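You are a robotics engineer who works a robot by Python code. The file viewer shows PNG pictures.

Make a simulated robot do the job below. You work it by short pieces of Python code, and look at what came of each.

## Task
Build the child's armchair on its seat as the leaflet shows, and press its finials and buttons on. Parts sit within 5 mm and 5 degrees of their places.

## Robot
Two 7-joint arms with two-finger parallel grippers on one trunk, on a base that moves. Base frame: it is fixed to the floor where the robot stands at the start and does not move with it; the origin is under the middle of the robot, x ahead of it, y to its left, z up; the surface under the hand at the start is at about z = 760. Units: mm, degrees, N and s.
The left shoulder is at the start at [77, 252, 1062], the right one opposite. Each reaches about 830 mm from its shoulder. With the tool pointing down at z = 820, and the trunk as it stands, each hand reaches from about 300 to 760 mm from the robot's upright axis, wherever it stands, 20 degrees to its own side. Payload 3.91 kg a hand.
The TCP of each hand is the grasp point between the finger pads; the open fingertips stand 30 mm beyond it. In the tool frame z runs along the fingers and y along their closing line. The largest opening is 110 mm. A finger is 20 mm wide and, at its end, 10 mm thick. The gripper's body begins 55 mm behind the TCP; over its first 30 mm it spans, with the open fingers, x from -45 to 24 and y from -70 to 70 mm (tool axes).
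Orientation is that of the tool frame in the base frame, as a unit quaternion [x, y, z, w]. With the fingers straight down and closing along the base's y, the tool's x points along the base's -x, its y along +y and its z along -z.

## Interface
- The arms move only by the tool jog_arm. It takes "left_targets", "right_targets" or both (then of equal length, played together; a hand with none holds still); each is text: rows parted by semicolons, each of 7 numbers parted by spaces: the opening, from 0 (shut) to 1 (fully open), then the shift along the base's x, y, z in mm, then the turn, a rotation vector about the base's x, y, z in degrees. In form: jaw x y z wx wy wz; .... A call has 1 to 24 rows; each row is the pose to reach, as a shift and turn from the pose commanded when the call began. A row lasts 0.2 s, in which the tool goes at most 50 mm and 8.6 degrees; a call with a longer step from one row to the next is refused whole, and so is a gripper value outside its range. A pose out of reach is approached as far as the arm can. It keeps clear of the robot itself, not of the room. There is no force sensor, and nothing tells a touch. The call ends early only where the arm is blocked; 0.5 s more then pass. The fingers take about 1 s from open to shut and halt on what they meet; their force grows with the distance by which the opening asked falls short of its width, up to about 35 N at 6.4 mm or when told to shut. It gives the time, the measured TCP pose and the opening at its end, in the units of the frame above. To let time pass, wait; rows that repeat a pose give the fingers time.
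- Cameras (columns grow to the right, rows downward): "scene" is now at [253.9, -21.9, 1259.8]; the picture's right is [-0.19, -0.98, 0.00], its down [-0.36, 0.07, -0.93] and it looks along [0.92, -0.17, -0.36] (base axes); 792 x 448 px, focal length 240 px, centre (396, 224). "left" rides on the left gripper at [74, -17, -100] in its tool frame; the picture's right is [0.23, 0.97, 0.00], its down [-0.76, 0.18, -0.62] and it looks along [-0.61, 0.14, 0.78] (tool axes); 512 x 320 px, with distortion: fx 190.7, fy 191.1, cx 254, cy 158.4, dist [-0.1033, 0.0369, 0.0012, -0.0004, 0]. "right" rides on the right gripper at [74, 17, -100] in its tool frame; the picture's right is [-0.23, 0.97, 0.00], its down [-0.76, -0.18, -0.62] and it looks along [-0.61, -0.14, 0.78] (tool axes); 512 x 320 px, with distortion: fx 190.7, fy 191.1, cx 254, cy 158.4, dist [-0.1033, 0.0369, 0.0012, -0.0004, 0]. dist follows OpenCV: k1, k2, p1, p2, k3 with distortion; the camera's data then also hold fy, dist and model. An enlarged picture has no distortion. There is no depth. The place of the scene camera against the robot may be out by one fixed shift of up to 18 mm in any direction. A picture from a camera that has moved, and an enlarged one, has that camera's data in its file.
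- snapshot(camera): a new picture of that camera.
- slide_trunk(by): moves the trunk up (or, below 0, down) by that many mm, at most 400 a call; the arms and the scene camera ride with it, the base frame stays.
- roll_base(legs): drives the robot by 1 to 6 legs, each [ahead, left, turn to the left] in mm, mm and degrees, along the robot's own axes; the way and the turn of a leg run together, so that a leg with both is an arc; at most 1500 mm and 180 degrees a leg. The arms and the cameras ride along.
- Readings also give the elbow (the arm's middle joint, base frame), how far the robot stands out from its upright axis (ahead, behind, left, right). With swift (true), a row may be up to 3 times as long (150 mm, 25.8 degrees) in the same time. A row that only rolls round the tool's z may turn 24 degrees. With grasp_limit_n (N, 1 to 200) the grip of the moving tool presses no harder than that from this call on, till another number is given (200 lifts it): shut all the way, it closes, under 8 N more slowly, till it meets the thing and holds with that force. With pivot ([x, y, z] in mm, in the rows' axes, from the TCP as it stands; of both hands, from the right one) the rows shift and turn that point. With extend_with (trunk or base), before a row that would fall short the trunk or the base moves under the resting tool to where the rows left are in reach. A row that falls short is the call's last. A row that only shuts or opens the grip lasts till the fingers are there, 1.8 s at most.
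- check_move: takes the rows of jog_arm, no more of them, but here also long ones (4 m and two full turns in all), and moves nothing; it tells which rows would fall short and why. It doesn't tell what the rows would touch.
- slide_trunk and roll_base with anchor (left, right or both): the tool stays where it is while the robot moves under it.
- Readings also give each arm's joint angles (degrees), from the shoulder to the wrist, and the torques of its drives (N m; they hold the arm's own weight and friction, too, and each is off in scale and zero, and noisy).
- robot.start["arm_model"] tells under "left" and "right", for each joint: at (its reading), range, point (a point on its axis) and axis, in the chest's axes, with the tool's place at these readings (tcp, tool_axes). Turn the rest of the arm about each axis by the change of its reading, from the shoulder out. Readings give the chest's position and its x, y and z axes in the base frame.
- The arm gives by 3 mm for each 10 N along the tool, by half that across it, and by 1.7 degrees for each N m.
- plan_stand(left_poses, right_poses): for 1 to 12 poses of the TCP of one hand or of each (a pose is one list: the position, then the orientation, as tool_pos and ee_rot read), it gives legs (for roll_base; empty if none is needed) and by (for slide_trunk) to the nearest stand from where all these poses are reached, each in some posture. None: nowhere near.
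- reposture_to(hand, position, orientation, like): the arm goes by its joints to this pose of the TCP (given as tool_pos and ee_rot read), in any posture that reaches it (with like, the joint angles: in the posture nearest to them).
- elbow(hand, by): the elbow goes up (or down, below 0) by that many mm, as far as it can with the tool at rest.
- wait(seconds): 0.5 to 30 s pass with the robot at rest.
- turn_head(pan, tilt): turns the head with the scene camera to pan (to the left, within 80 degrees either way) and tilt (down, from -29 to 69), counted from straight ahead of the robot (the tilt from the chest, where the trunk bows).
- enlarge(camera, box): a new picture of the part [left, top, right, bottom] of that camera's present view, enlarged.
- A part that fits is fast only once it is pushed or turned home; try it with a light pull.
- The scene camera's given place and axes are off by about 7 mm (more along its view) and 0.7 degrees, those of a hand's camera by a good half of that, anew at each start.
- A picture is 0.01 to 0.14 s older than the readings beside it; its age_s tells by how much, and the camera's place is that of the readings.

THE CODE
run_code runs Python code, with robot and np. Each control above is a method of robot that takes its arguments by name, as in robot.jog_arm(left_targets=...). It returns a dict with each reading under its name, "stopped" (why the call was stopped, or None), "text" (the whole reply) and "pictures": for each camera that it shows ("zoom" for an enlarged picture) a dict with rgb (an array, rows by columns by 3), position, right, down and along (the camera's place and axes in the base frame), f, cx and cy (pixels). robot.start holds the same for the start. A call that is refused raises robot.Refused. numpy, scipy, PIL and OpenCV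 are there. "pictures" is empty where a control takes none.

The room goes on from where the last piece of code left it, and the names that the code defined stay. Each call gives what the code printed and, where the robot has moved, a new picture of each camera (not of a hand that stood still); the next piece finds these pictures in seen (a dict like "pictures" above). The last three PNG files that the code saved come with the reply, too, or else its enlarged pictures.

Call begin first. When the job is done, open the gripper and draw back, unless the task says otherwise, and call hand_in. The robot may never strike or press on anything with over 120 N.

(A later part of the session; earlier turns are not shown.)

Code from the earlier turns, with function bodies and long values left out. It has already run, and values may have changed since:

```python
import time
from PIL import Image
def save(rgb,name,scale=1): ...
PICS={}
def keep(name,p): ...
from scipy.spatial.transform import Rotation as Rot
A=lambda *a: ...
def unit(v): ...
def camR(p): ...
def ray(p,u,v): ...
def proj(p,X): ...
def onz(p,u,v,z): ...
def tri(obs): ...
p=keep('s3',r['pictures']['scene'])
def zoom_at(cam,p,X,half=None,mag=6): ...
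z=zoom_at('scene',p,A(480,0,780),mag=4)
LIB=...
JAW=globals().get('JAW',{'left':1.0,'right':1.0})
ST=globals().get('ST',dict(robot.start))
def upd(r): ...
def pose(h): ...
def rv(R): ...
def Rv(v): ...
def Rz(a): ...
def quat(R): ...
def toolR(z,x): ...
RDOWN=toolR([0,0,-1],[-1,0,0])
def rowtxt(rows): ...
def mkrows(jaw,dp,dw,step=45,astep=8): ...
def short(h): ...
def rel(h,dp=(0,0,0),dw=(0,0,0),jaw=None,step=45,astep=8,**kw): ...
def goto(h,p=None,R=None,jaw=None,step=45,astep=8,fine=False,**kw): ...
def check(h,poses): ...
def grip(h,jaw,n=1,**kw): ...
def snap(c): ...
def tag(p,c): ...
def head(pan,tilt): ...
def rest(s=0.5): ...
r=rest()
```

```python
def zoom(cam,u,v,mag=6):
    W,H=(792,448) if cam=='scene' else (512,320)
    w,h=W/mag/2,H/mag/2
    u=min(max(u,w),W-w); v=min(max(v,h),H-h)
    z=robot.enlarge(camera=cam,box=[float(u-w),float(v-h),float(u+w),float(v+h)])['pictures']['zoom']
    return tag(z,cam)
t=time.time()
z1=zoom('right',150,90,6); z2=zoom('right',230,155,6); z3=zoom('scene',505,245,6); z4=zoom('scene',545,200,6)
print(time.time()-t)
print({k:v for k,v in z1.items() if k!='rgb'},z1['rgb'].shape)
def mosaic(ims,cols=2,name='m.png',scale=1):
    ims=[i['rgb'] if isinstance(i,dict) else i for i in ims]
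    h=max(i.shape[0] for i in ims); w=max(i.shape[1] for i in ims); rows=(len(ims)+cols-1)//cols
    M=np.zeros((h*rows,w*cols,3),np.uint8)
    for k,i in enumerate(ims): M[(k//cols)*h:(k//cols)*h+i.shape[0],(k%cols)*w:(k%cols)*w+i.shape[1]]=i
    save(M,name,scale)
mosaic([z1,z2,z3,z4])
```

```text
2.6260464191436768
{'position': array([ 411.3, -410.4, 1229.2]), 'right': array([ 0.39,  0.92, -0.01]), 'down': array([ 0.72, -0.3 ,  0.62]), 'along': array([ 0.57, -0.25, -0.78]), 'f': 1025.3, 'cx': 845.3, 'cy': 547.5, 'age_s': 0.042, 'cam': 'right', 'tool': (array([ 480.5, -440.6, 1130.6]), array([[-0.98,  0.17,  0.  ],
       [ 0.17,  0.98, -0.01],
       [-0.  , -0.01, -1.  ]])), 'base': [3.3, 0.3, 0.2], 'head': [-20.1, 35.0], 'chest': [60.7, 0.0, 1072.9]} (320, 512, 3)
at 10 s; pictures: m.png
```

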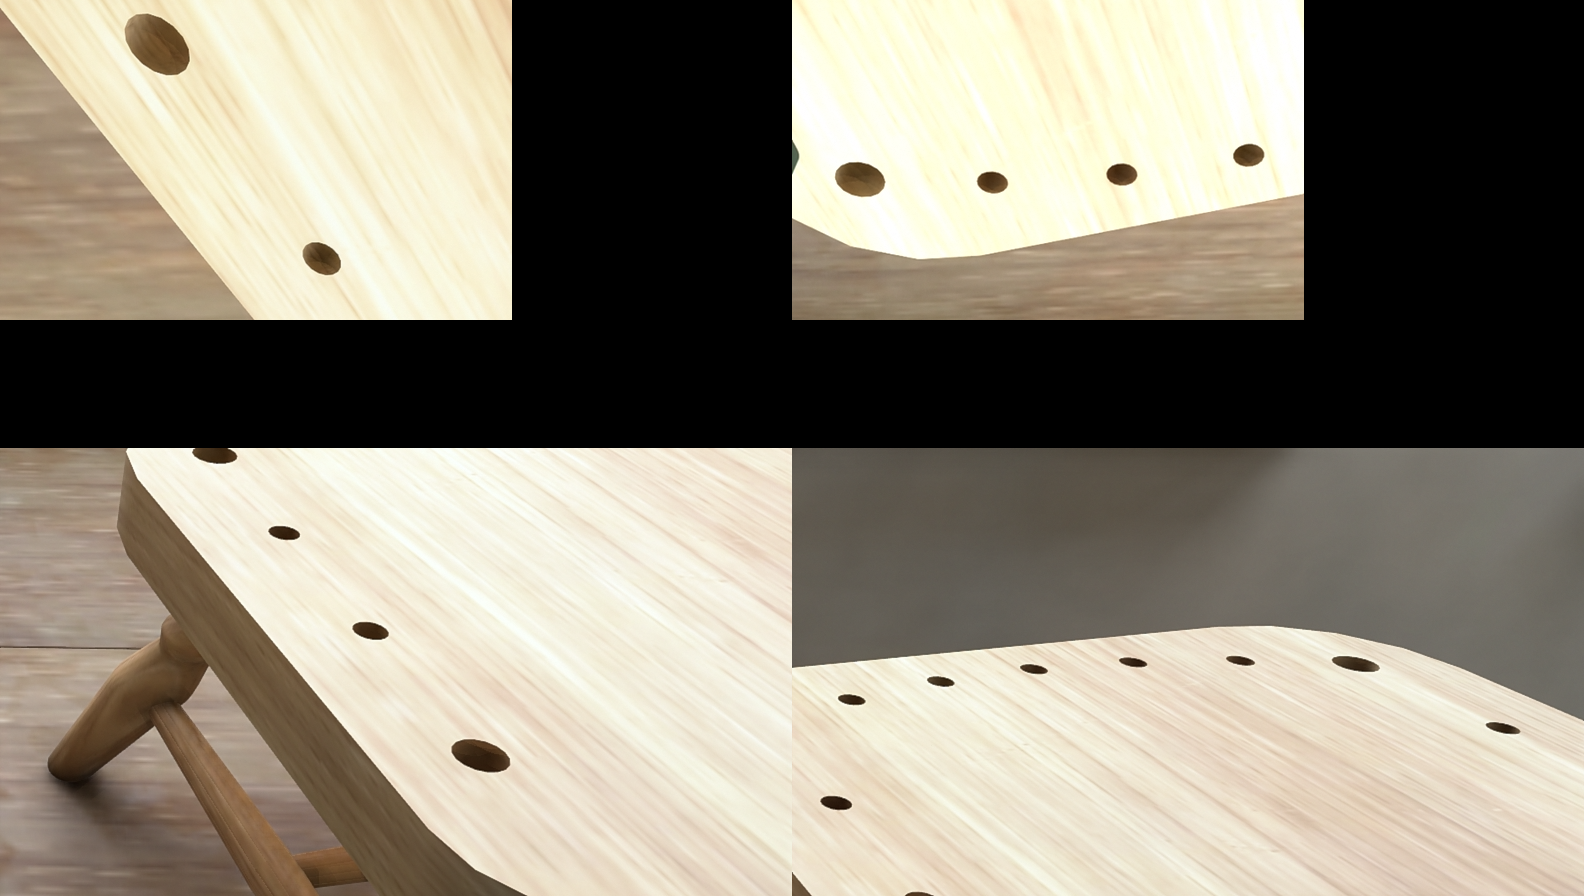

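```python
from scipy import ndimage as ndi
ps,pr=snap('scene'),snap('right')
names=['LA','LS1','LS2','LP','B1','B2','B3','B4','B5','RP','RS2','RS1','RA']
sc=dict(zip(names,[(519,259),(500,238),(486,222),(474.5,208),(488,205),(503,202),(519,200),(535,199),(553,198.5),(572,199),(597,209),(627,222),(664,238)]))
rc=dict(zip(names,[(344,7),(338,61),(334,100),None,(307,141.5),(285.5,149),(263.5,154),(242,157),(220,159),(198.5,158),(180,135),(159,106),(133,70)]))
H0={}
for n in names:
    if rc[n]: H0[n],e=tri([(ps,*sc[n]),(pr,*rc[n])]); print(n,H0[n],e)
H0['LP']=onz(ps,*sc['LP'],H0['RP'][2])
def blobs(z,minarea=20,maxarea=30000,rel=0.62):
    g=z['rgb'].astype(float).mean(2)
    hi=np.percentile(g,90); m=g<hi*rel
    lab,n=ndi.label(m); out=[]
    for i,s in enumerate(ndi.find_objects(lab)):
        mm=lab[s]==i+1; a=mm.sum()
        if a<minarea or a>maxarea: continue
        if s[0].start<3 or s[1].start<3 or s[0].stop>g.shape[0]-3 or s[1].stop>g.shape[1]-3: continue
        mm=ndi.binary_fill_holes(mm); a=mm.sum()
        yy,xx=np.nonzero(mm); yy=yy+s[0].start; xx=xx+s[1].start
        C=np.cov(np.stack([xx,yy])); ev=np.linalg.eigvalsh(C)
        if ev[0]<=0.3: continue
        fill=a/(4*np.pi*np.sqrt(ev[0]*ev[1]))
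        if fill<0.96: continue
        out.append(dict(u=xx.mean(),v=yy.mean(),a=2*np.sqrt(ev[1]),b=2*np.sqrt(ev[0]),fill=fill))
    return out
for z in (z1,z2,z3,z4): print([[round(b[k],2) for k in b] for b in blobs(z)])
```

```text
LA [ 440.59 -317.83  968.18] [2.24, 2.24]
LS1 [ 498.19 -331.36  963.36] [0.88, 0.88]
LS2 [ 552.91 -344.14  959.46] [0.09, 0.09]
B1 [ 615.38 -398.99  952.92] [0.38, 0.38]
B2 [ 614.   -438.75  954.59] [0.58, 0.58]
B3 [ 607.65 -478.66  956.  ] [1.13, 1.13]
B4 [ 598.43 -517.26  956.28] [1.4, 1.4]
B5 [ 584.68 -556.03  958.08] [2.43, 2.43]
RP [ 564.97 -590.09  960.78] [3.14, 3.14]
RS2 [ 508.74 -588.99  965.87] [3.73, 3.73]
RS1 [ 452.09 -586.72  969.29] [5.17, 5.17]
RA [ 395.14 -585.29  971.95] [6.53, 6.53]
[[np.float64(157.01), np.float64(44.14), np.float64(37.16), np.float64(24.08), np.float64(1.0)], [np.float64(321.42), np.float64(258.23), np.float64(20.71), np.float64(14.25), np.float64(1.0)]]
[[np.float64(456.17), np.float64(154.77), np.float64(15.48), np.float64(11.15), np.float64(1.0)], [np.float64(67.57), np.float64(178.8), np.float64(25.03), np.float64(16.81), np.float64(1.0)], [np.float64(329.33), np.float64(174.07), np.float64(15.36), np.float64(10.82), np.float64(1.0)], [np.float64(200.06), np.float64(181.97), np.float64(15.46), np.float64(10.66), np.float64(1.0)]]
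[[np.float64(283.81), np.float64(84.55), np.float64(15.95), np.float64(6.78), np.float64(1.0)], [np.float64(370.2), np.float64(182.39), np.float64(18.33), np.float64(8.37), np.float64(1.0)], [np.float64(480.35), np.float64(307.33), np.float64(30.24), np.float64(14.85), np.float64(1.0)]]
[[np.float64(448.23), np.float64(212.3), np.float64(14.53), np.float64(4.27), np.float64(1.0)], [np.float64(563.31), np.float64(215.52), np.float64(24.14), np.float64(6.7), np.float64(1.0)], [np.float64(340.68), np.float64(213.93), np.float64(14.19), np.float64(4.38), np.float64(0.99)], [np.float64(241.55), np.float64(220.71), np.float64(13.98), np.float64(4.55), np.float64(1.0)], [np.float64(148.32), np.float64(233.1), np.float64(13.73), np.float64(4.79), np.float64(0.99)], [np.float64(59.09), np.float64(251.26), np.float64(13.76), np.float64(5.16), np.float64(0.99)], [np.float64(710.65), np.float64(279.68), np.float64(17.53), np.float64(4.79), np.float64(1.0)], [np.float64(43.78), np.float64(354.56), np.float64(15.95), np.float64(6.8), np.float64(1.0)]]
at 10 s; pictures: none, as the robot has not moved
```

```python
OBS=[]
def observe(cam,pts,tol=14,mag=4,verbose=True,store=True,pf=None):
    """find dark holes near the predicted places; returns list of dict"""
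    pf=pf or proj
    p=snap(cam); H,W=p['rgb'].shape[:2]
    uv={n:pf(p,X)[0] for n,X in pts.items() if (X-p['position'])@p['along']>0.35*np.linalg.norm(X-p['position'])}
    todo=[n for n in uv if 6<uv[n][0]<W-6 and 6<uv[n][1]<(H-6 if cam=='scene' else 215)]
    got={}
    while todo:
        n0=todo[0]
        near=[n for n in todo if abs(uv[n][0]-uv[n0][0])<W/mag*0.6 and abs(uv[n][1]-uv[n0][1])<H/mag*0.5]
        a=np.array([uv[n] for n in near]); c=(a.min(0)+a.max(0))/2
        if np.any(a.max(0)-a.min(0)>A(W,H)/mag*0.7): c=uv[n0]
        z=zoom(cam,*c,mag); bl=blobs(z)
        for n in list(todo):
            q=pf(z,pts[n])[0]
            if not(12<q[0]<W-12 and 12<q[1]<H-12) and n!=n0: continue
            todo.remove(n)
            if not bl: continue
            d=[np.hypot(b['u']-q[0],b['v']-q[1]) for b in bl]; b=bl[int(np.argmin(d))]
            dist=np.linalg.norm(pts[n]-z['position'])
            if min(d)/z['f']*dist<tol:
                zz={k:v for k,v in z.items() if k!='rgb'}
                got[n]=dict(name=n,cam=cam,z=zz,u=b['u'],v=b['v'],a=b['a'],b=b['b'],t=ST['time_s'])
    if store: OBS.extend(got.values())
    if verbose: print(cam,len(got),list(got))
    return got
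t=time.time()
observe('right',H0); observe('scene',H0)
views=[(A(540,-450,1130),Rz(-10)@RDOWN),(A(520,-470,1200),Rz(25)@RDOWN),(A(520,-420,1180),Rz(-55)@RDOWN),
 (A(470,-450,1120),Rz(-10)@Rv([0,25,0])@RDOWN)]
for p,R in views:
    c=check('right',[(p,R)]); print(c)
    if 'every row' in c:
        goto('right',p,R); rest(); observe('right',H0); print(short('right'))
print(time.time()-t)
```

```text
right 9 ['LS1', 'B1', 'B2', 'B3', 'B4', 'B5', 'RP', 'RS1', 'RA']
scene 12 ['LA', 'LS1', 'LS2', 'B1', 'RS2', 'LP', 'B2', 'B3', 'B4', 'B5', 'RP', 'RS1']
every row is in reach
right 10 ['LS1', 'LS2', 'B1', 'B2', 'B3', 'B4', 'B5', 'RP', 'RS2', 'RS1']
right p=[ 539.8 -448.3 1128.8] z=[ 0.  0. -1.] x=[-0.98  0.17  0.  ] w=110.1 q=[-1.6, 136.6, 36.6, 67.6, 127.3, -97.7, 18.0] elbow=[238.8, -472.8, 1260.6]
every row is in reach
right 10 ['LA', 'LS1', 'LS2', 'B1', 'B2', 'B3', 'B4', 'B5', 'RP', 'RS2']
right p=[ 522.2 -471.6 1200.1] z=[-0.  0. -1.] x=[-0.91 -0.42 -0.  ] w=110.1 q=[-0.7, 138.3, 42.7, 55.4, 124.3, -109.9, -22.5] elbow=[238.4, -457.4, 1270.6]
every row is in reach
right 11 ['LS2', 'LP', 'B1', 'B2', 'B3', 'B4', 'B5', 'RP', 'RS2', 'RS1', 'RA']
right p=[ 519.2 -419.3 1180.7] z=[-0.  0. -1.] x=[-0.57  0.82  0.  ] w=110.1 q=[5.1, 141.5, 33.3, 67.6, 133.2, -101.3, 64.2] elbow=[226.7, -446.7, 1289.8]
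every row is in reach
right 3 ['LA', 'RS2', 'RA']
right p=[ 470.1 -450.8 1119. ] z=[-0.42  0.08 -0.91] x=[-0.89  0.16  0.42] w=110.1 q=[-1.3, 138.9, 26.7, 67.0, 138.8, -115.4, 14.9] elbow=[246.1, -461.7, 1263.6]
21.208883047103882
at 18 s; pictures: scene, right, 072_zoom.png, 073_zoom.png, 074_zoom.png
```

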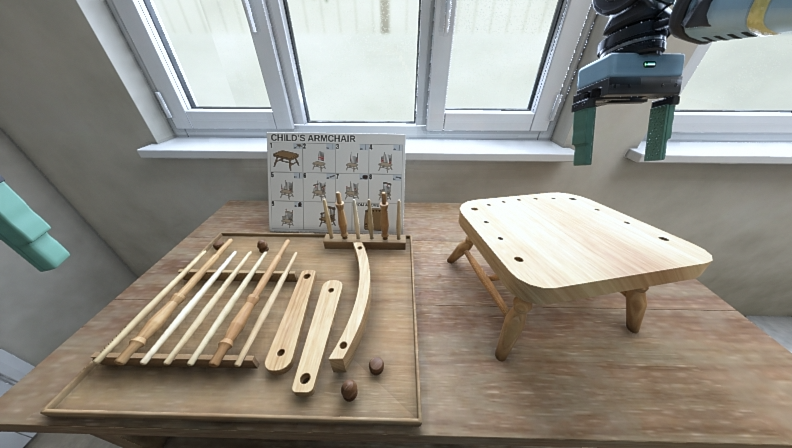

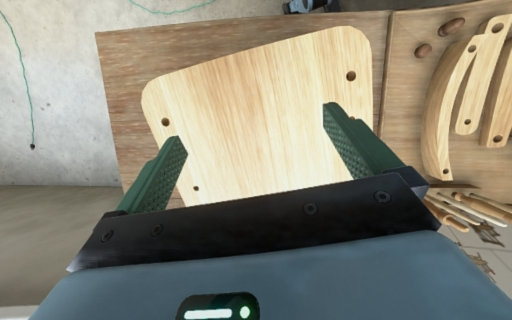

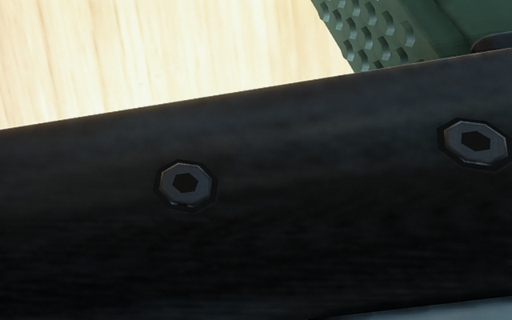

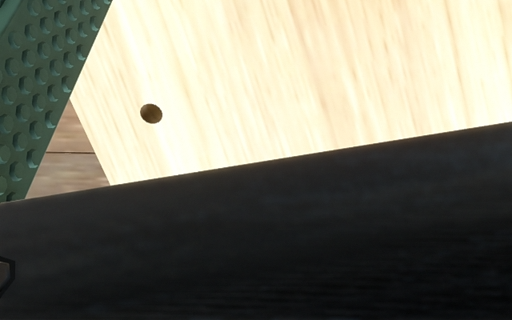

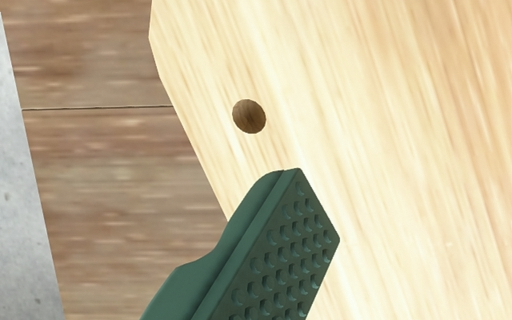

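```python
from scipy.optimize import least_squares
def tiny(): Image.new('RGB',(8,8)).save('t.png')
CAL={'scene':np.zeros(6),'left':np.zeros(6),'right':np.zeros(6)}
def cal(p,c=None):
    c=CAL[p['cam']] if c is None else c
    R=camR(p); q=dict(p); q['position']=A(p['position'])+R@c[:3]
    R2=R@Rv(c[3:6]); q['right'],q['down'],q['along']=R2.T
    return q
def BA(obs,H,cams,verbose=True,fixH=False):
    ns=[] if fixH else sorted({o['name'] for o in obs}); 
    x0=np.concatenate([CAL[c] for c in cams]+[H[n] for n in ns])
    pre=[(camR(o['z']),A(o['z']['position']),A((o['u']-o['z']['cx'])/o['z']['f'],(o['v']-o['z']['cy'])/o['z']['f'],1)) for o in obs]
    def un(x):
        C=dict(CAL); C.update({c:x[6*i:6*i+6] for i,c in enumerate(cams)}); k=6*len(cams)
        HH=dict(H); HH.update({n:x[k+3*i:k+3*i+3] for i,n in enumerate(ns)}); return C,HH
    def f(x):
        C,HH=un(x); RR={c:Rv(C[c][3:]) for c in C}; out=[]
        for o,(R,P,d) in zip(obs,pre):
            c=o['cam']; X=RR[c].T@(R.T@(HH[o['name']]-P)-C[c][:3])
            e=(X/X[2]-d)[:2]*X[2]*X[2]/np.linalg.norm(X); out+=list(e)
        for c in cams: out+=list(C[c][:3]/50)+list(C[c][3:]/5)
        return np.array(out)
    s=least_squares(f,x0,loss='soft_l1',f_scale=0.5); C,HH=un(s.x); e=f(s.x)[:2*len(obs)].reshape(-1,2)
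    if verbose:
        for c in cams: print(c,C[c])
        for key in sorted({(o['t'],o['cam']) for o in obs}):
            m=[i for i,o in enumerate(obs) if (o['t'],o['cam'])==key]
            print(key,len(m),'mean',e[m].mean(0),'sd',e[m].std(0))
    return C,HH,e
views=[(A(480,-450,1150),Rz(-10)@Rv([0,-25,0])@RDOWN),(A(600,-450,1080),Rz(-10)@Rv([0,-15,0])@RDOWN),
 (A(540,-380,1130),Rz(-10)@Rv([-30,0,0])@RDOWN),(A(520,-540,1130),Rz(-10)@Rv([30,0,0])@RDOWN),(A(500,-540,1150),Rz(60)@Rv([0,-10,0])@RDOWN)]
for p,R in views:
    c=check('right',[(p,R)]); print(c)
    if 'every row' in c:
        goto('right',p,R); rest(); observe('right',H0); print(short('right'))
goto('right',A(400,-560,1200),Rz(-10)@Rv([0,-30,0])@RDOWN)
for pt in [(-50,30),(-75,45),(-45,60),(-45,5),(-10,45)]:
    print(head(*pt)); rest(); observe('scene',H0)
C,H1,e=BA(OBS,H0,['right','scene'])
for n in names: print(n,H1[n])
tiny()
```

```text
every row is in reach
right 10 ['LS2', 'B1', 'B2', 'LP', 'B3', 'B4', 'B5', 'RP', 'RS2', 'RS1']
right p=[ 480.3 -449.5 1151.9] z=[ 0.42 -0.07 -0.91] x=[-0.89  0.16 -0.42] w=110.1 q=[29.4, 123.1, 23.0, 100.6, 113.6, -78.7, 32.0] elbow=[115.8, -523.0, 1252.2]
every row is in reach
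right 6 ['B1', 'B2', 'B3', 'B4', 'B5', 'RP']
right p=[ 600.  -450.5 1078.2] z=[ 0.26 -0.05 -0.97] x=[-0.95  0.16 -0.26] w=110.1 q=[-2.9, 136.5, 30.8, 74.2, 123.2, -73.8, 20.4] elbow=[243.4, -471.3, 1251.8]
every row is in reach
right 6 ['LS2', 'B2', 'B3', 'B4', 'B5', 'RP']
right p=[ 539.1 -380.5 1129.8] z=[-0.09 -0.49 -0.87] x=[-0.98  0.17  0.  ] w=110.1 q=[-7.0, 146.9, 46.2, 78.3, 107.5, -108.4, 34.9] elbow=[277.7, -416.1, 1274.8]
every row is in reach
right 8 ['LS1', 'LS2', 'B1', 'B2', 'B3', 'B4', 'RS2', 'RS1']
right p=[ 520.2 -539.3 1130.3] z=[ 0.09  0.49 -0.87] x=[-0.98  0.18 -0.  ] w=110.1 q=[-14.9, 123.7, 56.4, 42.9, 134.2, -110.1, 2.9] elbow=[239.2, -513.1, 1195.3]
every row is in reach
right 3 ['LS1', 'LS2', 'B1']
right p=[ 498.5 -540.7 1150.3] z=[ 0.08  0.15 -0.98] x=[-0.5  -0.85 -0.17] w=110.1 q=[-6.4, 120.9, 58.4, 59.9, 113.8, -109.8, -59.5] elbow=[209.3, -524.9, 1202.6]
[-50.0, 30.0]
scene 13 ['LA', 'LS1', 'LS2', 'B1', 'B2', 'B3', 'B4', 'B5', 'RP', 'RS2', 'RS1', 'RA', 'LP']
[-75.1, 44.9]
scene 13 ['LA', 'LS1', 'LS2', 'B1', 'B2', 'B3', 'B4', 'B5', 'RP', 'RS2', 'LP', 'RS1', 'RA']
[-45.0, 60.0]
scene 12 ['LA', 'LS1', 'LS2', 'B1', 'LP', 'B2', 'B3', 'B4', 'B5', 'RP', 'RS2', 'RS1']
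[-45.0, 5.0]
scene 12 ['LA', 'LS1', 'LS2', 'B1', 'B2', 'B3', 'LP', 'B4', 'B5', 'RP', 'RS2', 'RA']
[-10.0, 45.1]
scene 12 ['LA', 'LS1', 'LS2', 'B1', 'B2', 'B3', 'B4', 'B5', 'RP', 'RS2', 'LP', 'RS1']
right [1.44 1.06 1.05 0.33 0.34 0.42]
scene [-10.11   3.41   7.73  -0.83  -0.22  -0.48]
(9.6, 'right') 9 mean [-0.03 -0.2 ] sd [0.32 0.17]
(9.6, 'scene') 12 mean [-0.3  -0.28] sd [0.39 0.31]
(10.9, 'right') 10 mean [0.03 0.68] sd [0.19 0.2 ]
(12.8, 'right') 10 mean [ 0.21 -0.45] sd [0.18 0.13]
(15.9, 'right') 11 mean [-0.01  0.09] sd [0.22 0.3 ]
(18.2, 'right') 3 mean [-0.91 -1.31] sd [0.41 0.27]
(20.5, 'right') 10 mean [0.13 0.02] sd [0.17 0.05]
(22.3, 'right') 6 mean [ 0.39 -0.02] sd [0.11 0.1 ]
(24.3, 'right') 6 mean [-2.4   0.37] sd [0.06 0.11]
(26.8, 'right') 8 mean [-0.37  0.06] sd [0.11 0.22]
(29.6, 'right') 3 mean [ 2.21 -0.35] sd [0.18 0.06]
(33.8, 'scene') 13 mean [0.16 0.24] sd [0.34 0.09]
(35.6, 'scene') 13 mean [0.1  0.74] sd [0.2  0.41]
(37.5, 'scene') 12 mean [ 0.94 -0.64] sd [0.22 0.26]
(39.6, 'scene') 12 mean [-0.76  0.24] sd [0.42 0.2 ]
(41.6, 'scene') 12 mean [-0.26 -0.59] sd [0.4 0.3]
LA [ 445.35 -308.83  958.12]
LS1 [ 504.07 -323.12  951.75]
LS2 [ 562.39 -337.19  945.26]
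LP [ 621.05 -351.77  938.52]
B1 [ 626.88 -394.59  937.34]
B2 [ 627.5  -437.44  936.72]
B3 [ 623.11 -479.45  936.69]
B4 [ 613.63 -520.56  937.15]
B5 [ 599.08 -560.82  938.18]
RP [ 579.82 -599.08  939.84]
RS2 [ 520.01 -594.41  946.51]
RS1 [ 460.11 -589.62  952.98]
RA [ 400.99 -585.45  959.26]
at 42 s; pictures: scene, right, t.png
```

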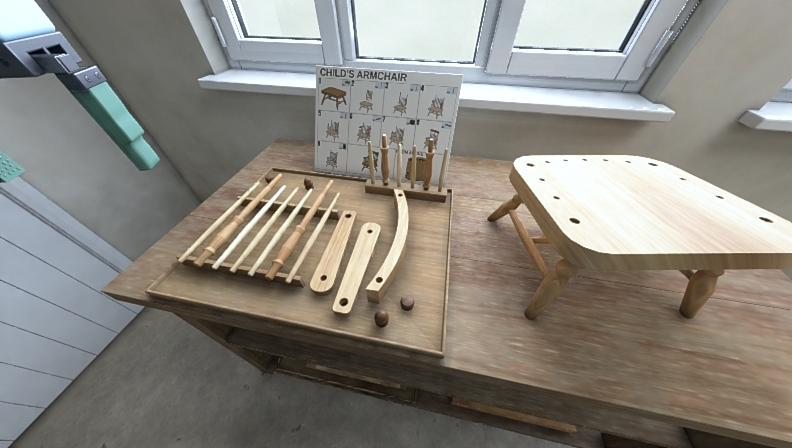

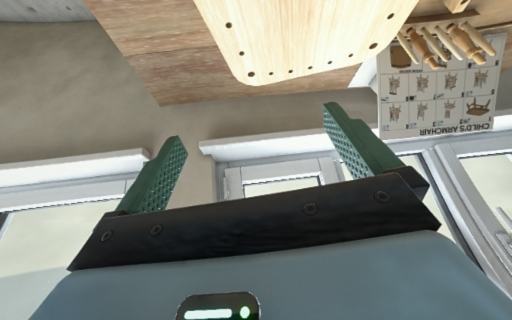

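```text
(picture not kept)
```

```python
def BA2(obs,H,cams,sp=0.7,sa=0.2):
    ns=sorted({o['name'] for o in obs}); keys=sorted({(o['t'],o['cam']) for o in obs})
    x0=np.concatenate([np.zeros(6*len(cams))]+[H[n] for n in ns]+[np.zeros(6*len(keys))])
    pre=[(camR(o['z']),A(o['z']['position']),A((o['u']-o['z']['cx'])/o['z']['f'],(o['v']-o['z']['cy'])/o['z']['f'],1),keys.index((o['t'],o['cam']))) for o in obs]
    k=6*len(cams); k2=k+3*len(ns)
    def un(x): return {c:x[6*i:6*i+6] for i,c in enumerate(cams)},{n:x[k+3*i:k+3*i+3] for i,n in enumerate(ns)},x[k2:].reshape(-1,6)
    def f(x):
        C,HH,V=un(x); RR=[Rv(C[c][3:]+V[i,3:]) for i,(t,c) in enumerate(keys)]; out=[]
        for o,(R,P,d,i) in zip(obs,pre):
            c=o['cam']; X=RR[i].T@(R.T@(HH[o['name']]-P)-C[c][:3]-V[i,:3])
            out+=list((X/X[2]-d)[:2]*X[2]*X[2]/np.linalg.norm(X)/0.1)
        for c in cams: out+=list(C[c][:3]/10)+list(C[c][3:]/1)
        out+=list((V/A(sp,sp,sp,sa,sa,sa)).ravel())
        return np.array(out)
    s=least_squares(f,x0); C,HH,V=un(s.x); e=f(s.x)[:2*len(obs)]*0.1
    print('rms',e.std(),C)
    for kk,v in zip(keys,V): print(kk,v)
    return C,HH,V
C,H2,V=BA2(OBS,H1,['right','scene'])
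P=np.array([H2[n] for n in names]); c=P.mean(0); n_=np.linalg.svd(P-c)[2][2]; n_*=np.sign(n_[2])
ey=unit(H2['LP']+H2['LA']+H2['LS1']+H2['LS2']-H2['RP']-H2['RA']-H2['RS1']-H2['RS2']); ey=unit(ey-n_*(ey@n_)); ex=np.cross(ey,n_)
RC=np.stack([ex,ey,n_],1); OC=(H2['LP']+H2['RP'])/2
print(RC,OC,np.degrees(np.arccos(n_[2])),np.degrees(np.arctan2(ex[1],ex[0])))
for n in names:
    rr=[o['a']/o['z']['f']*((H2[n]-o['z']['position'])@o['z']['along']) for o in OBS if o['name']==n]
    print(n,(H2[n]-OC)@RC,'r',round(min(rr),2))
print(head(-20,69)); rest()
tiny()
```

```text
rms 0.03261566166003901 {'right': array([0.95, 0.46, 0.56, 0.36, 0.72, 0.02]), 'scene': array([-6.34,  5.63,  8.04, -0.73, -0.6 , -0.49])}
(9.6, 'right') [-0.15 -0.33 -1.2  -0.03 -0.    0.05]
(9.6, 'scene') [ 0.   -0.24  0.49  0.04 -0.05  0.06]
(10.9, 'right') [ 0.69  0.47  0.54 -0.02 -0.04 -0.02]
(12.8, 'right') [ 0.22 -0.1  -0.21 -0.07  0.03  0.04]
(15.9, 'right') [-0.15  0.07 -0.67  0.02 -0.06 -0.13]
(18.2, 'right') [-0.64 -1.    0.8   0.09 -0.19 -0.22]
(20.5, 'right') [-0.14 -0.15  0.09  0.02  0.06  0.23]
(22.3, 'right') [ 0.87 -0.21  0.22  0.05  0.16  0.14]
(24.3, 'right') [-0.85 -0.15  0.88 -0.17 -0.13 -0.07]
(26.8, 'right') [-0.25  1.25 -0.36  0.2  -0.05 -0.1 ]
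(29.6, 'right') [ 0.41  0.16 -0.1  -0.09  0.24  0.08]
(33.8, 'scene') [-0.12  0.25 -0.13 -0.04 -0.04  0.03]
(35.6, 'scene') [ 0.2   0.37 -0.39 -0.07  0.06 -0.15]
(37.5, 'scene') [-0.02 -0.35  0.04 -0.02  0.09 -0.16]
(39.6, 'scene') [-0.38  0.59 -0.46 -0.04 -0.05  0.23]
(41.6, 'scene') [ 0.29 -0.58  0.5   0.1  -0.05 -0.02]
[[ 0.98  0.15  0.1 ]
 [-0.15  0.99 -0.02]
 [-0.11  0.    0.99]] [ 600.56 -474.23  938.05] 6.061061488925679 -8.620181678798357
LA [-181.34  141.11   -0.  ] r 7.07
LS1 [-120.81  136.03   -0.02] r 5.05
LS2 [-60.37 131.02  -0.01] r 5.06
LP [ -0.02 125.99  -0.01] r 8.12
B1 [12.79 84.61 -0.02] r 5.01
B2 [20.63 42.25 -0.02] r 4.91
B3 [23.24 -0.07 -0.01] r 4.97
B4 [ 20.66 -42.41  -0.04] r 4.91
B5 [ 12.78 -84.7   -0.01] r 4.83
RP [   0.02 -125.99    0.01] r 7.84
RS2 [ -60.42 -131.06    0.01] r 5.07
RS1 [-120.86 -136.12   -0.03] r 4.99
RA [-181.28 -141.11   -0.02] r 6.97
[-20.0, 68.7]
at 43 s; pictures: scene, t.png
```

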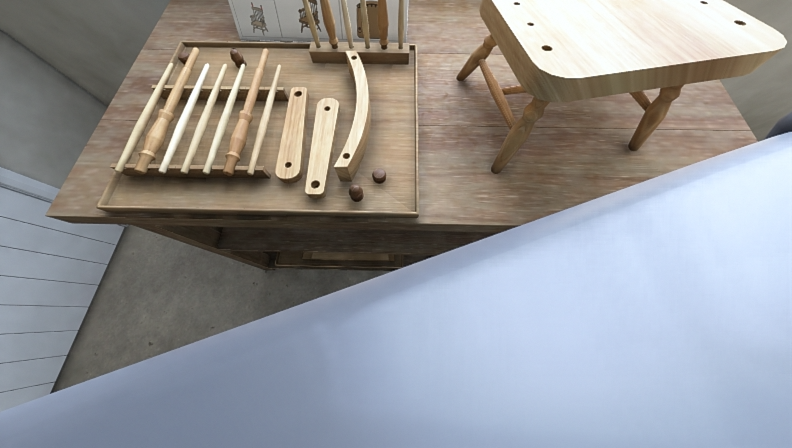

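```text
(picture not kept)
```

```python
CAL.update(C); HOLE={'LA':(-181.31,141.11),'LS1':(-120.84,136.07),'LS2':(-60.4,131.04),'LP':(0,126.0),'B1':(12.78,84.65),'B2':(20.65,42.33),'B3':(23.24,0),
 'B4':(20.65,-42.33),'B5':(12.78,-84.65),'RP':(0,-126.0),'RS2':(-60.4,-131.04),'RS1':(-120.84,-136.07),'RA':(-181.31,-141.11)}
HC={n:A(*v,0) for n,v in HOLE.items()}
def c2w(X): return OC+A(X)@RC.T
def w2c(X): return (A(X)-OC)@RC
HW={n:c2w(v) for n,v in HC.items()}
print(head(-20,35))
print(check('right',[(A(300,-600,1080),Rz(40)@RDOWN),(A(300,-600,1080),Rz(125)@RDOWN)]))
goto('right',A(300,-600,1100),Rz(40)@RDOWN); goto('right',A(300,-600,1080),Rz(125)@RDOWN); rest(); print(short('right'))
p=keep('rb',snap('right')); save(p['rgb'][::-1,::-1].copy(),'a.png',2.5)
```

```text
[-20.0, 34.9]
every row is in reach
right p=[ 301.6 -600.5 1079.9] z=[-0.   -0.01 -1.  ] x=[ 0.57 -0.82  0.  ] w=110.1 q=[70.3, 119.2, -25.8, 98.8, 114.9, -101.1, -129.5] elbow=[5.5, -550.0, 1197.9]
at 50 s; pictures: scene, right, a.png
```

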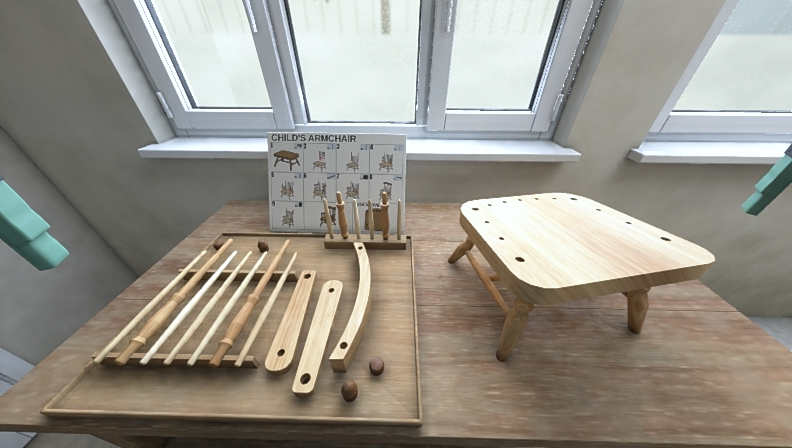

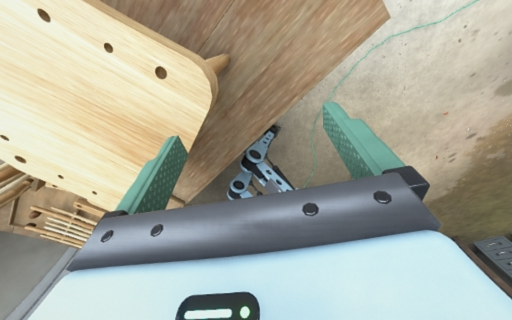

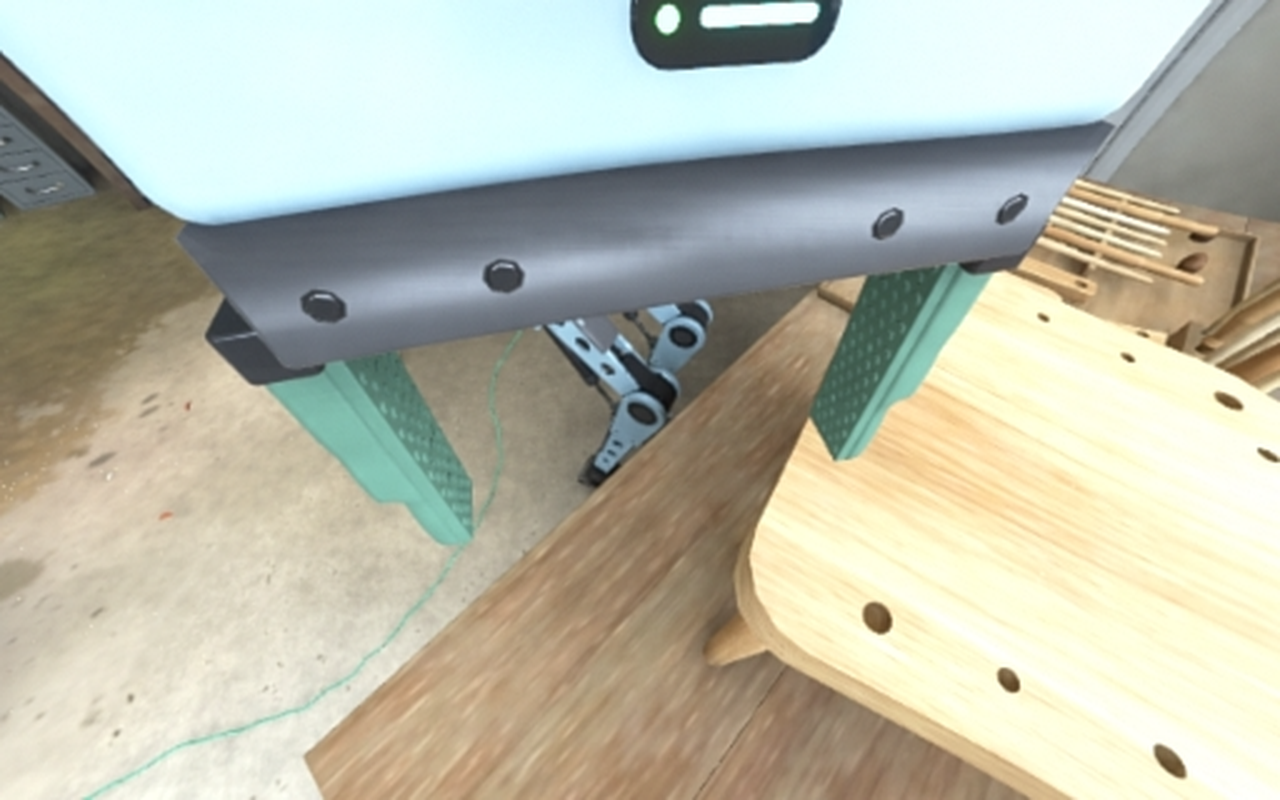

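```python
Rt=Rz(112)@Rv([0,-42,0])@RDOWN
c=check('right',[(A(200,-640,1000),Rt)]); print(c)
if 'every row' in c:
    goto('right',A(200,-640,1000),Rt); rest(); print(short('right'))
    p=keep('rb2',snap('right')); save(p['rgb'][::-1,::-1].copy(),'a.png',2.5)
```

```text
every row is in reach
right p=[ 199.5 -640.8  999.4] z=[-0.25  0.62 -0.74] x=[ 0.28 -0.69 -0.67] w=110.1 q=[67.9, 117.5, -55.2, 76.7, 139.1, -115.5, -144.4] elbow=[12.0, -558.4, 1181.9]
at 52 s; pictures: scene, right, a.png
```

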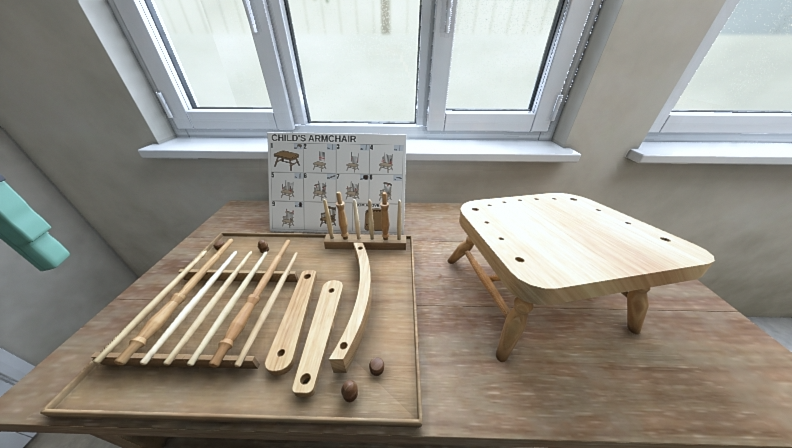

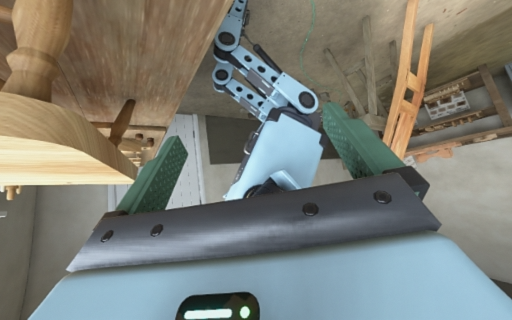

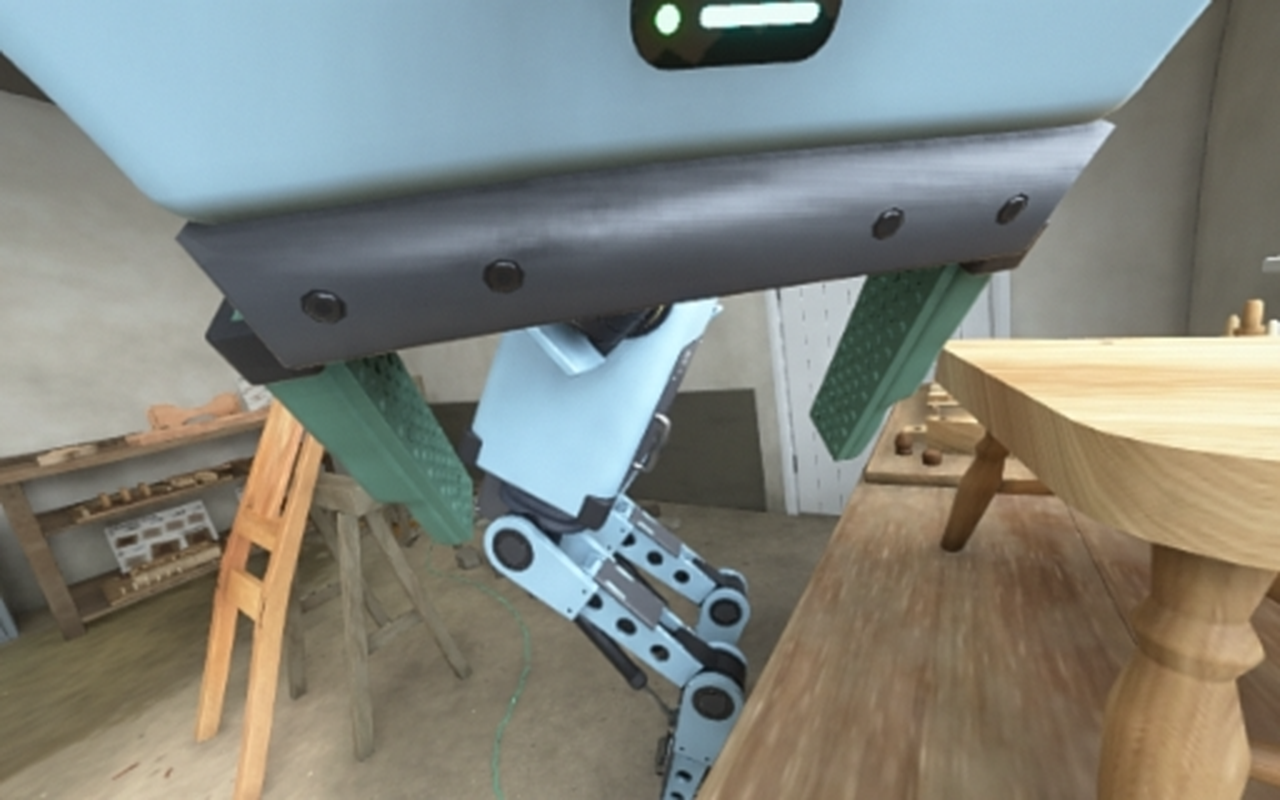

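```python
a,b=cal(PICS['rb']),cal(PICS['rb2'])
print('Rknee',tri([(a,254,157),(b,227,39)]),'Lknee',tri([(a,238,186),(b,222,75)]))
print('toe',onz(a,277,127,30))
goto('right',A(280,-620,1100),Rz(60)@RDOWN); goto('right',A(350,-560,1150),Rz(-10)@Rv([0,-30,0])@RDOWN); print(short('right'))
print('table corner',tri([(a,390,17),(cal(tag(dict(PICS['s2']),'scene')),634,234.5)]))
for n in ('s1','s2','s3'): PICS[n]['cam']='scene'
print(onz(cal(PICS['s1']),189,276,760),onz(cal(PICS['s2']),634,234.5,760))
tiny()
```

```text
Rknee (array([  95.19, -122.38,  401.23]), [2.37, 2.37]) Lknee (array([104.25,  93.24, 418.36]), [0.11, 0.11])
toe [ -67.09 -156.41   30.  ]
right p=[ 349.9 -560.2 1149.2] z=[ 0.49 -0.09 -0.87] x=[-0.86  0.15 -0.49] w=110.1 q=[72.0, 132.8, -25.1, 108.0, 123.8, -69.9, 7.8] elbow=[-40.3, -507.9, 1245.2]
table corner (array([  86.63, -775.48,  754.6 ]), [1.14, 1.14])
[572.95 538.68 760.  ] [  89.28 -765.86  760.  ]
at 57 s; pictures: scene, right, t.png
```

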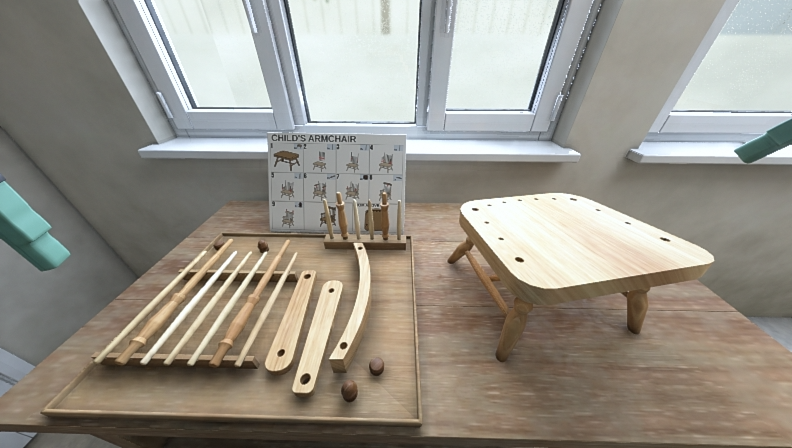

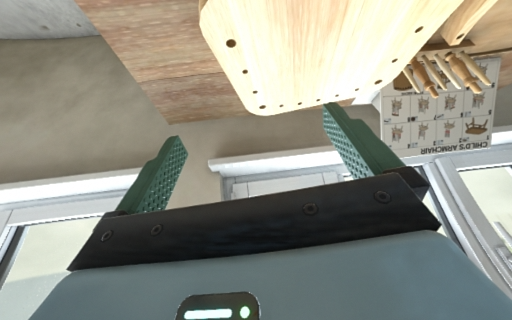

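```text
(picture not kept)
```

```python
TH=-20.3; EU=Rz(TH)@A(1,0,0); EV=Rz(TH)@A(0,1,0); EZ=A(0,0,1)
def t2w(u,v,z): return EU*u+EV*v+EZ*z
def w2t(X): X=A(X); return np.stack([X@EU,X@EV,X@EZ],-1)
def base_t():
    b=ST['robot x, y, heading']; return w2t(A(b[0],b[1],0))[:2],b[2]
def drive(u,v,hd=None):
    """turn on the spot, then go straight"""
    b=ST['robot x, y, heading']; hd=b[2] if hd is None else hd
    legs=[]
    if abs(hd-b[2])>1: legs.append([0,0,float(hd-b[2])])
    else: hd=b[2]
    d=Rz(-hd)@(t2w(u,v,0)-A(b[0],b[1],0))
    if np.linalg.norm(d)>3: legs.append([float(d[0]),float(d[1]),0])
    r=upd(robot.roll_base(legs=legs)); print('base',base_t(),r['stopped'],r['text'].splitlines()[-1]); return r
def pnp(got,cam,pts=None):
    """camera correction (6 numbers) that fits the seen holes"""
    pts=pts or HW; c0=CAL[cam]
    pre=[(camR(o['z']),A(o['z']['position']),A((o['u']-o['z']['cx'])/o['z']['f'],(o['v']-o['z']['cy'])/o['z']['f'],1),pts[o['name']]) for o in got.values()]
    def f(c):
        RR=Rv(c[3:]); out=[]
        for R,P,d,Xw in pre:
            X=RR.T@(R.T@(Xw-P)-c[:3]); out+=list((X/X[2]-d)[:2]*X[2]*X[2]/np.linalg.norm(X)/0.08)
        return np.array(out+list((c-c0)/A(3,3,3,.5,.5,.5)))
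    s=least_squares(f,c0,loss='soft_l1'); return s.x,float(np.std(f(s.x)[:-6])*0.08)
cproj=lambda p,X: proj(cal(p),X)
drive(80,-20,TH)
print(head(-30,35)); rest()
g=observe('scene',HW,pf=cproj,tol=18,store=False); print(pnp(g,'scene'),CAL['scene'])
print(short('left')); print(short('right'))
tiny()
```

```text
base (array([ 78.53, -21.49]), -20.7) None head pan, tilt: [-20.0, 34.9]
[-30.1, 34.9]
scene 13 ['LA', 'LS1', 'LS2', 'LP', 'B1', 'B2', 'B3', 'B4', 'B5', 'RP', 'RS2', 'RS1', 'RA']
(array([-7.37,  5.53,  8.97, -0.77, -0.61, -0.51]), 0.03489260343046227) [-6.34  5.63  8.04 -0.73 -0.6  -0.49]
left p=[ 624.2   19.2 1099.9] z=[-0.  0. -1.] x=[-0.94  0.35  0.  ] w=110.0 q=[154.1, 45.6, -95.3, 94.4, 113.9, -105.5, 51.1] elbow=[505.4, 288.3, 1195.1]
right p=[ 197.  -693.2 1149.6] z=[ 0.43 -0.25 -0.87] x=[-0.75  0.44 -0.5 ] w=110.1 q=[72.2, 132.7, -25.2, 107.9, 123.9, -69.9, 7.4] elbow=[-151.6, -505.7, 1247.6]
at 61 s; pictures: scene, right, left, t.png
```

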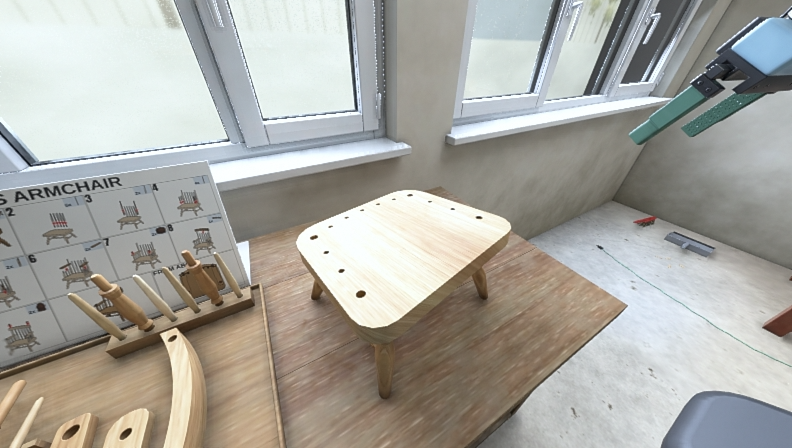

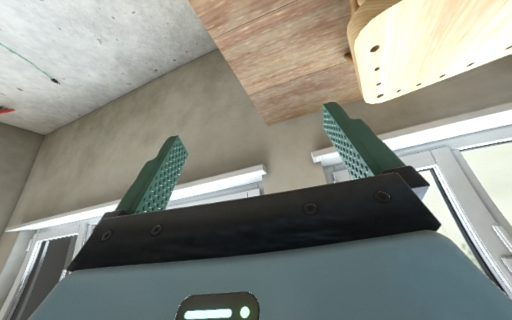

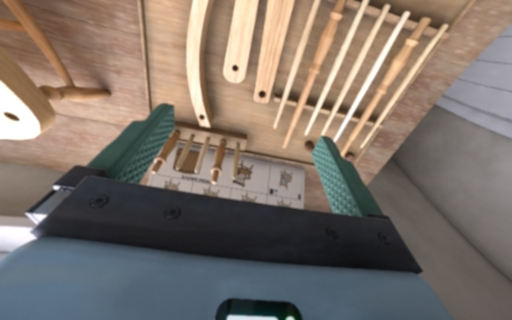

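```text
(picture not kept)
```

```python
drive(80,-170)
head(-20,35)
N0=len(OBS)
views=[(t2w(640,-120,1120),Rz(-50)@Rv([0,-15,0])@RDOWN),(t2w(640,-220,1130),Rz(-30)@Rv([0,-25,0])@RDOWN),(t2w(680,-180,1080),Rz(-10)@Rv([0,-10,0])@RDOWN),
(t2w(600,-160,1130),Rz(-85)@Rv([0,-15,0])@RDOWN),(t2w(600,-200,1130),Rz(20)@Rv([0,-10,0])@RDOWN),(t2w(620,-150,1090),Rz(-45)@Rv([0,-45,0])@RDOWN),(t2w(620,-200,1130),Rz(-20)@Rv([-25,0,0])@RDOWN)]
for p,R in views:
    c=check('left',[(p,R)]); print(c)
    if 'every row' in c:
        goto('left',p,R); rest(); observe('left',HW,tol=10); print(short('left'))
C,H3,V=BA2(OBS,HW,['right','scene','left'])
print(np.array([H3[n]-HW[n] for n in names]).mean(0))
tiny()
```

```text
base (array([  79.34, -170.67]), -20.4) None head pan, tilt: [-30.1, 34.9]
every row is in reach
left 8 ['LS2', 'LP', 'B1', 'B2', 'B3', 'B4', 'B5', 'RS2']
left p=[ 558.8 -334.4 1120.2] z=[ 0.17 -0.2  -0.96] x=[-0.62  0.73 -0.27] w=110.0 q=[149.9, 18.7, -88.4, 79.5, 105.7, -92.0, 33.9] elbow=[470.9, -4.3, 1215.5]
every row is in reach
left 8 ['LS2', 'LP', 'B1', 'B2', 'B3', 'B4', 'B5', 'RS2']
left p=[ 524.4 -428.4 1129.9] z=[ 0.36 -0.22 -0.91] x=[-0.78  0.46 -0.42] w=110.0 q=[154.5, 3.8, -92.4, 73.2, 99.3, -86.4, 60.1] elbow=[441.0, -82.5, 1237.1]
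every row is in reach
left 5 ['LS2', 'LP', 'B1', 'B2', 'B4']
left p=[ 574.9 -404.7 1080.5] z=[ 0.17 -0.03 -0.99] x=[-0.97  0.17 -0.17] w=110.0 q=[148.2, -0.3, -96.9, 55.4, 106.3, -95.3, 65.9] elbow=[449.3, -113.7, 1207.7]
every row is in reach
left 12 ['LS1', 'LS2', 'LP', 'B1', 'B2', 'B3', 'B4', 'B5', 'RP', 'RS2', 'RS1', 'RA']
left p=[ 506.1 -357.9 1129.7] z=[ 0.03 -0.25 -0.97] x=[-0.08  0.96 -0.26] w=110.0 q=[146.6, 16.1, -80.6, 80.5, 109.9, -94.0, 5.1] elbow=[476.0, -21.5, 1203.7]
every row is in reach
left 7 ['LA', 'LS1', 'LS2', 'LP', 'B1', 'B2', 'B3']
left p=[ 494.7 -395.6 1130. ] z=[ 0.17  0.06 -0.98] x=[-0.92 -0.34 -0.18] w=110.0 q=[157.6, -1.2, -97.2, 64.2, 115.3, -101.0, 104.9] elbow=[416.4, -109.9, 1254.3]
every row is in reach
left 9 ['LP', 'B1', 'B2', 'B3', 'B4', 'B5', 'RP', 'RS2', 'RS1']
left p=[ 529.4 -357.1 1089.4] z=[ 0.5  -0.5  -0.71] x=[-0.5   0.5  -0.71] w=110.0 q=[149.0, 27.4, -91.9, 110.3, 76.1, -69.4, 65.3] elbow=[474.4, 42.4, 1204.9]
every row is in reach
left 12 ['LA', 'LS1', 'LS2', 'B1', 'B2', 'B3', 'B4', 'B5', 'RP', 'RS2', 'RS1', 'RA']
left p=[ 511.4 -401.6 1130.1] z=[-0.15 -0.39 -0.91] x=[-0.94  0.35 -0.  ] w=110.0 q=[144.5, 12.5, -81.9, 70.6, 118.3, -86.5, 64.3] elbow=[475.3, -43.2, 1194.8]
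rms 0.0330673154327751 {'right': array([0.89, 1.14, 0.84, 0.37, 0.67, 0.  ]), 'scene': array([-6.8 ,  5.71,  8.47, -0.69, -0.55, -0.52]), 'left': array([ 3.  , -0.49,  1.79,  0.27,  0.42, -0.  ])}
(9.6, 'right') [-0.13 -0.33 -1.14 -0.04 -0.01  0.05]
(9.6, 'scene') [ 0.09 -0.3   0.66  0.02 -0.04  0.04]
(10.9, 'right') [ 0.71  0.57  0.66 -0.02 -0.04 -0.02]
(12.8, 'right') [-0.05 -0.03 -0.3  -0.04  0.02  0.04]
(15.9, 'right') [ 0.27  0.06 -0.72 -0.   -0.01 -0.11]
(18.2, 'right') [-0.67 -0.97  0.49  0.07 -0.19 -0.2 ]
(20.5, 'right') [-0.12 -0.33  0.38  0.01  0.07  0.2 ]
(22.3, 'right') [ 0.8  -0.3   0.53  0.04  0.17  0.13]
(24.3, 'right') [-0.83 -0.15  1.05 -0.17 -0.12 -0.08]
(26.8, 'right') [-0.22  1.42 -0.46  0.18 -0.05 -0.1 ]
(29.6, 'right') [ 0.25  0.06 -0.47 -0.01  0.19  0.08]
(33.8, 'scene') [-0.2   0.32 -0.2  -0.03 -0.04  0.02]
(35.6, 'scene') [ 0.12  0.5  -0.59 -0.04  0.05 -0.12]
(37.5, 'scene') [-0.04 -0.5   0.08 -0.01  0.1  -0.14]
(39.6, 'scene') [-0.48  0.74 -0.62 -0.03 -0.07  0.2 ]
(41.6, 'scene') [ 0.48 -0.74  0.71  0.07 -0.03 -0.03]
(66.3, 'left') [ 0.51  0.33 -0.61 -0.05  0.08 -0.07]
(67.9, 'left') [-0.   -0.   -0.6   0.01  0.04  0.01]
(69.6, 'left') [ 0.56 -0.23  0.44  0.1   0.17  0.07]
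(72.4, 'left') [-1.14 -0.13  0.16 -0.02 -0.1  -0.1 ]
(76.3, 'left') [-0.19 -0.46  0.11  0.01 -0.03  0.01]
(79.1, 'left') [ 0.1   1.08 -0.03  0.01 -0.07  0.21]
(81.6, 'left') [ 0.17 -0.59  0.55 -0.05 -0.07 -0.13]
[ 0.69 -0.68 -0.12]
at 82 s; pictures: scene, right, left, t.png
```

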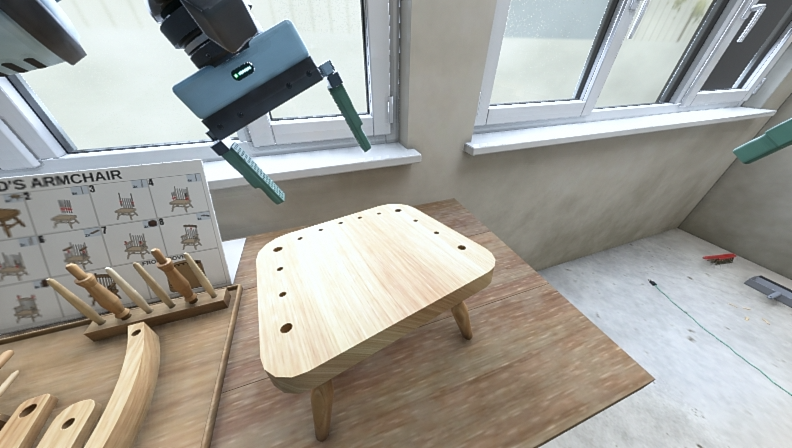

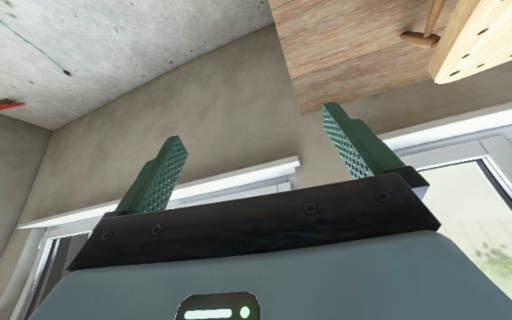

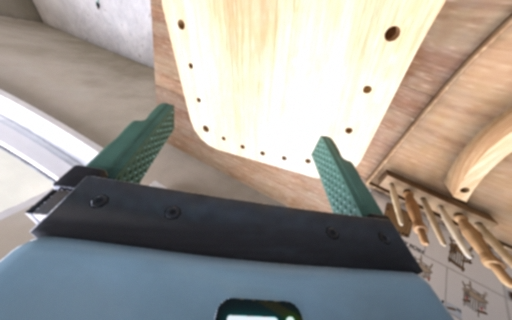

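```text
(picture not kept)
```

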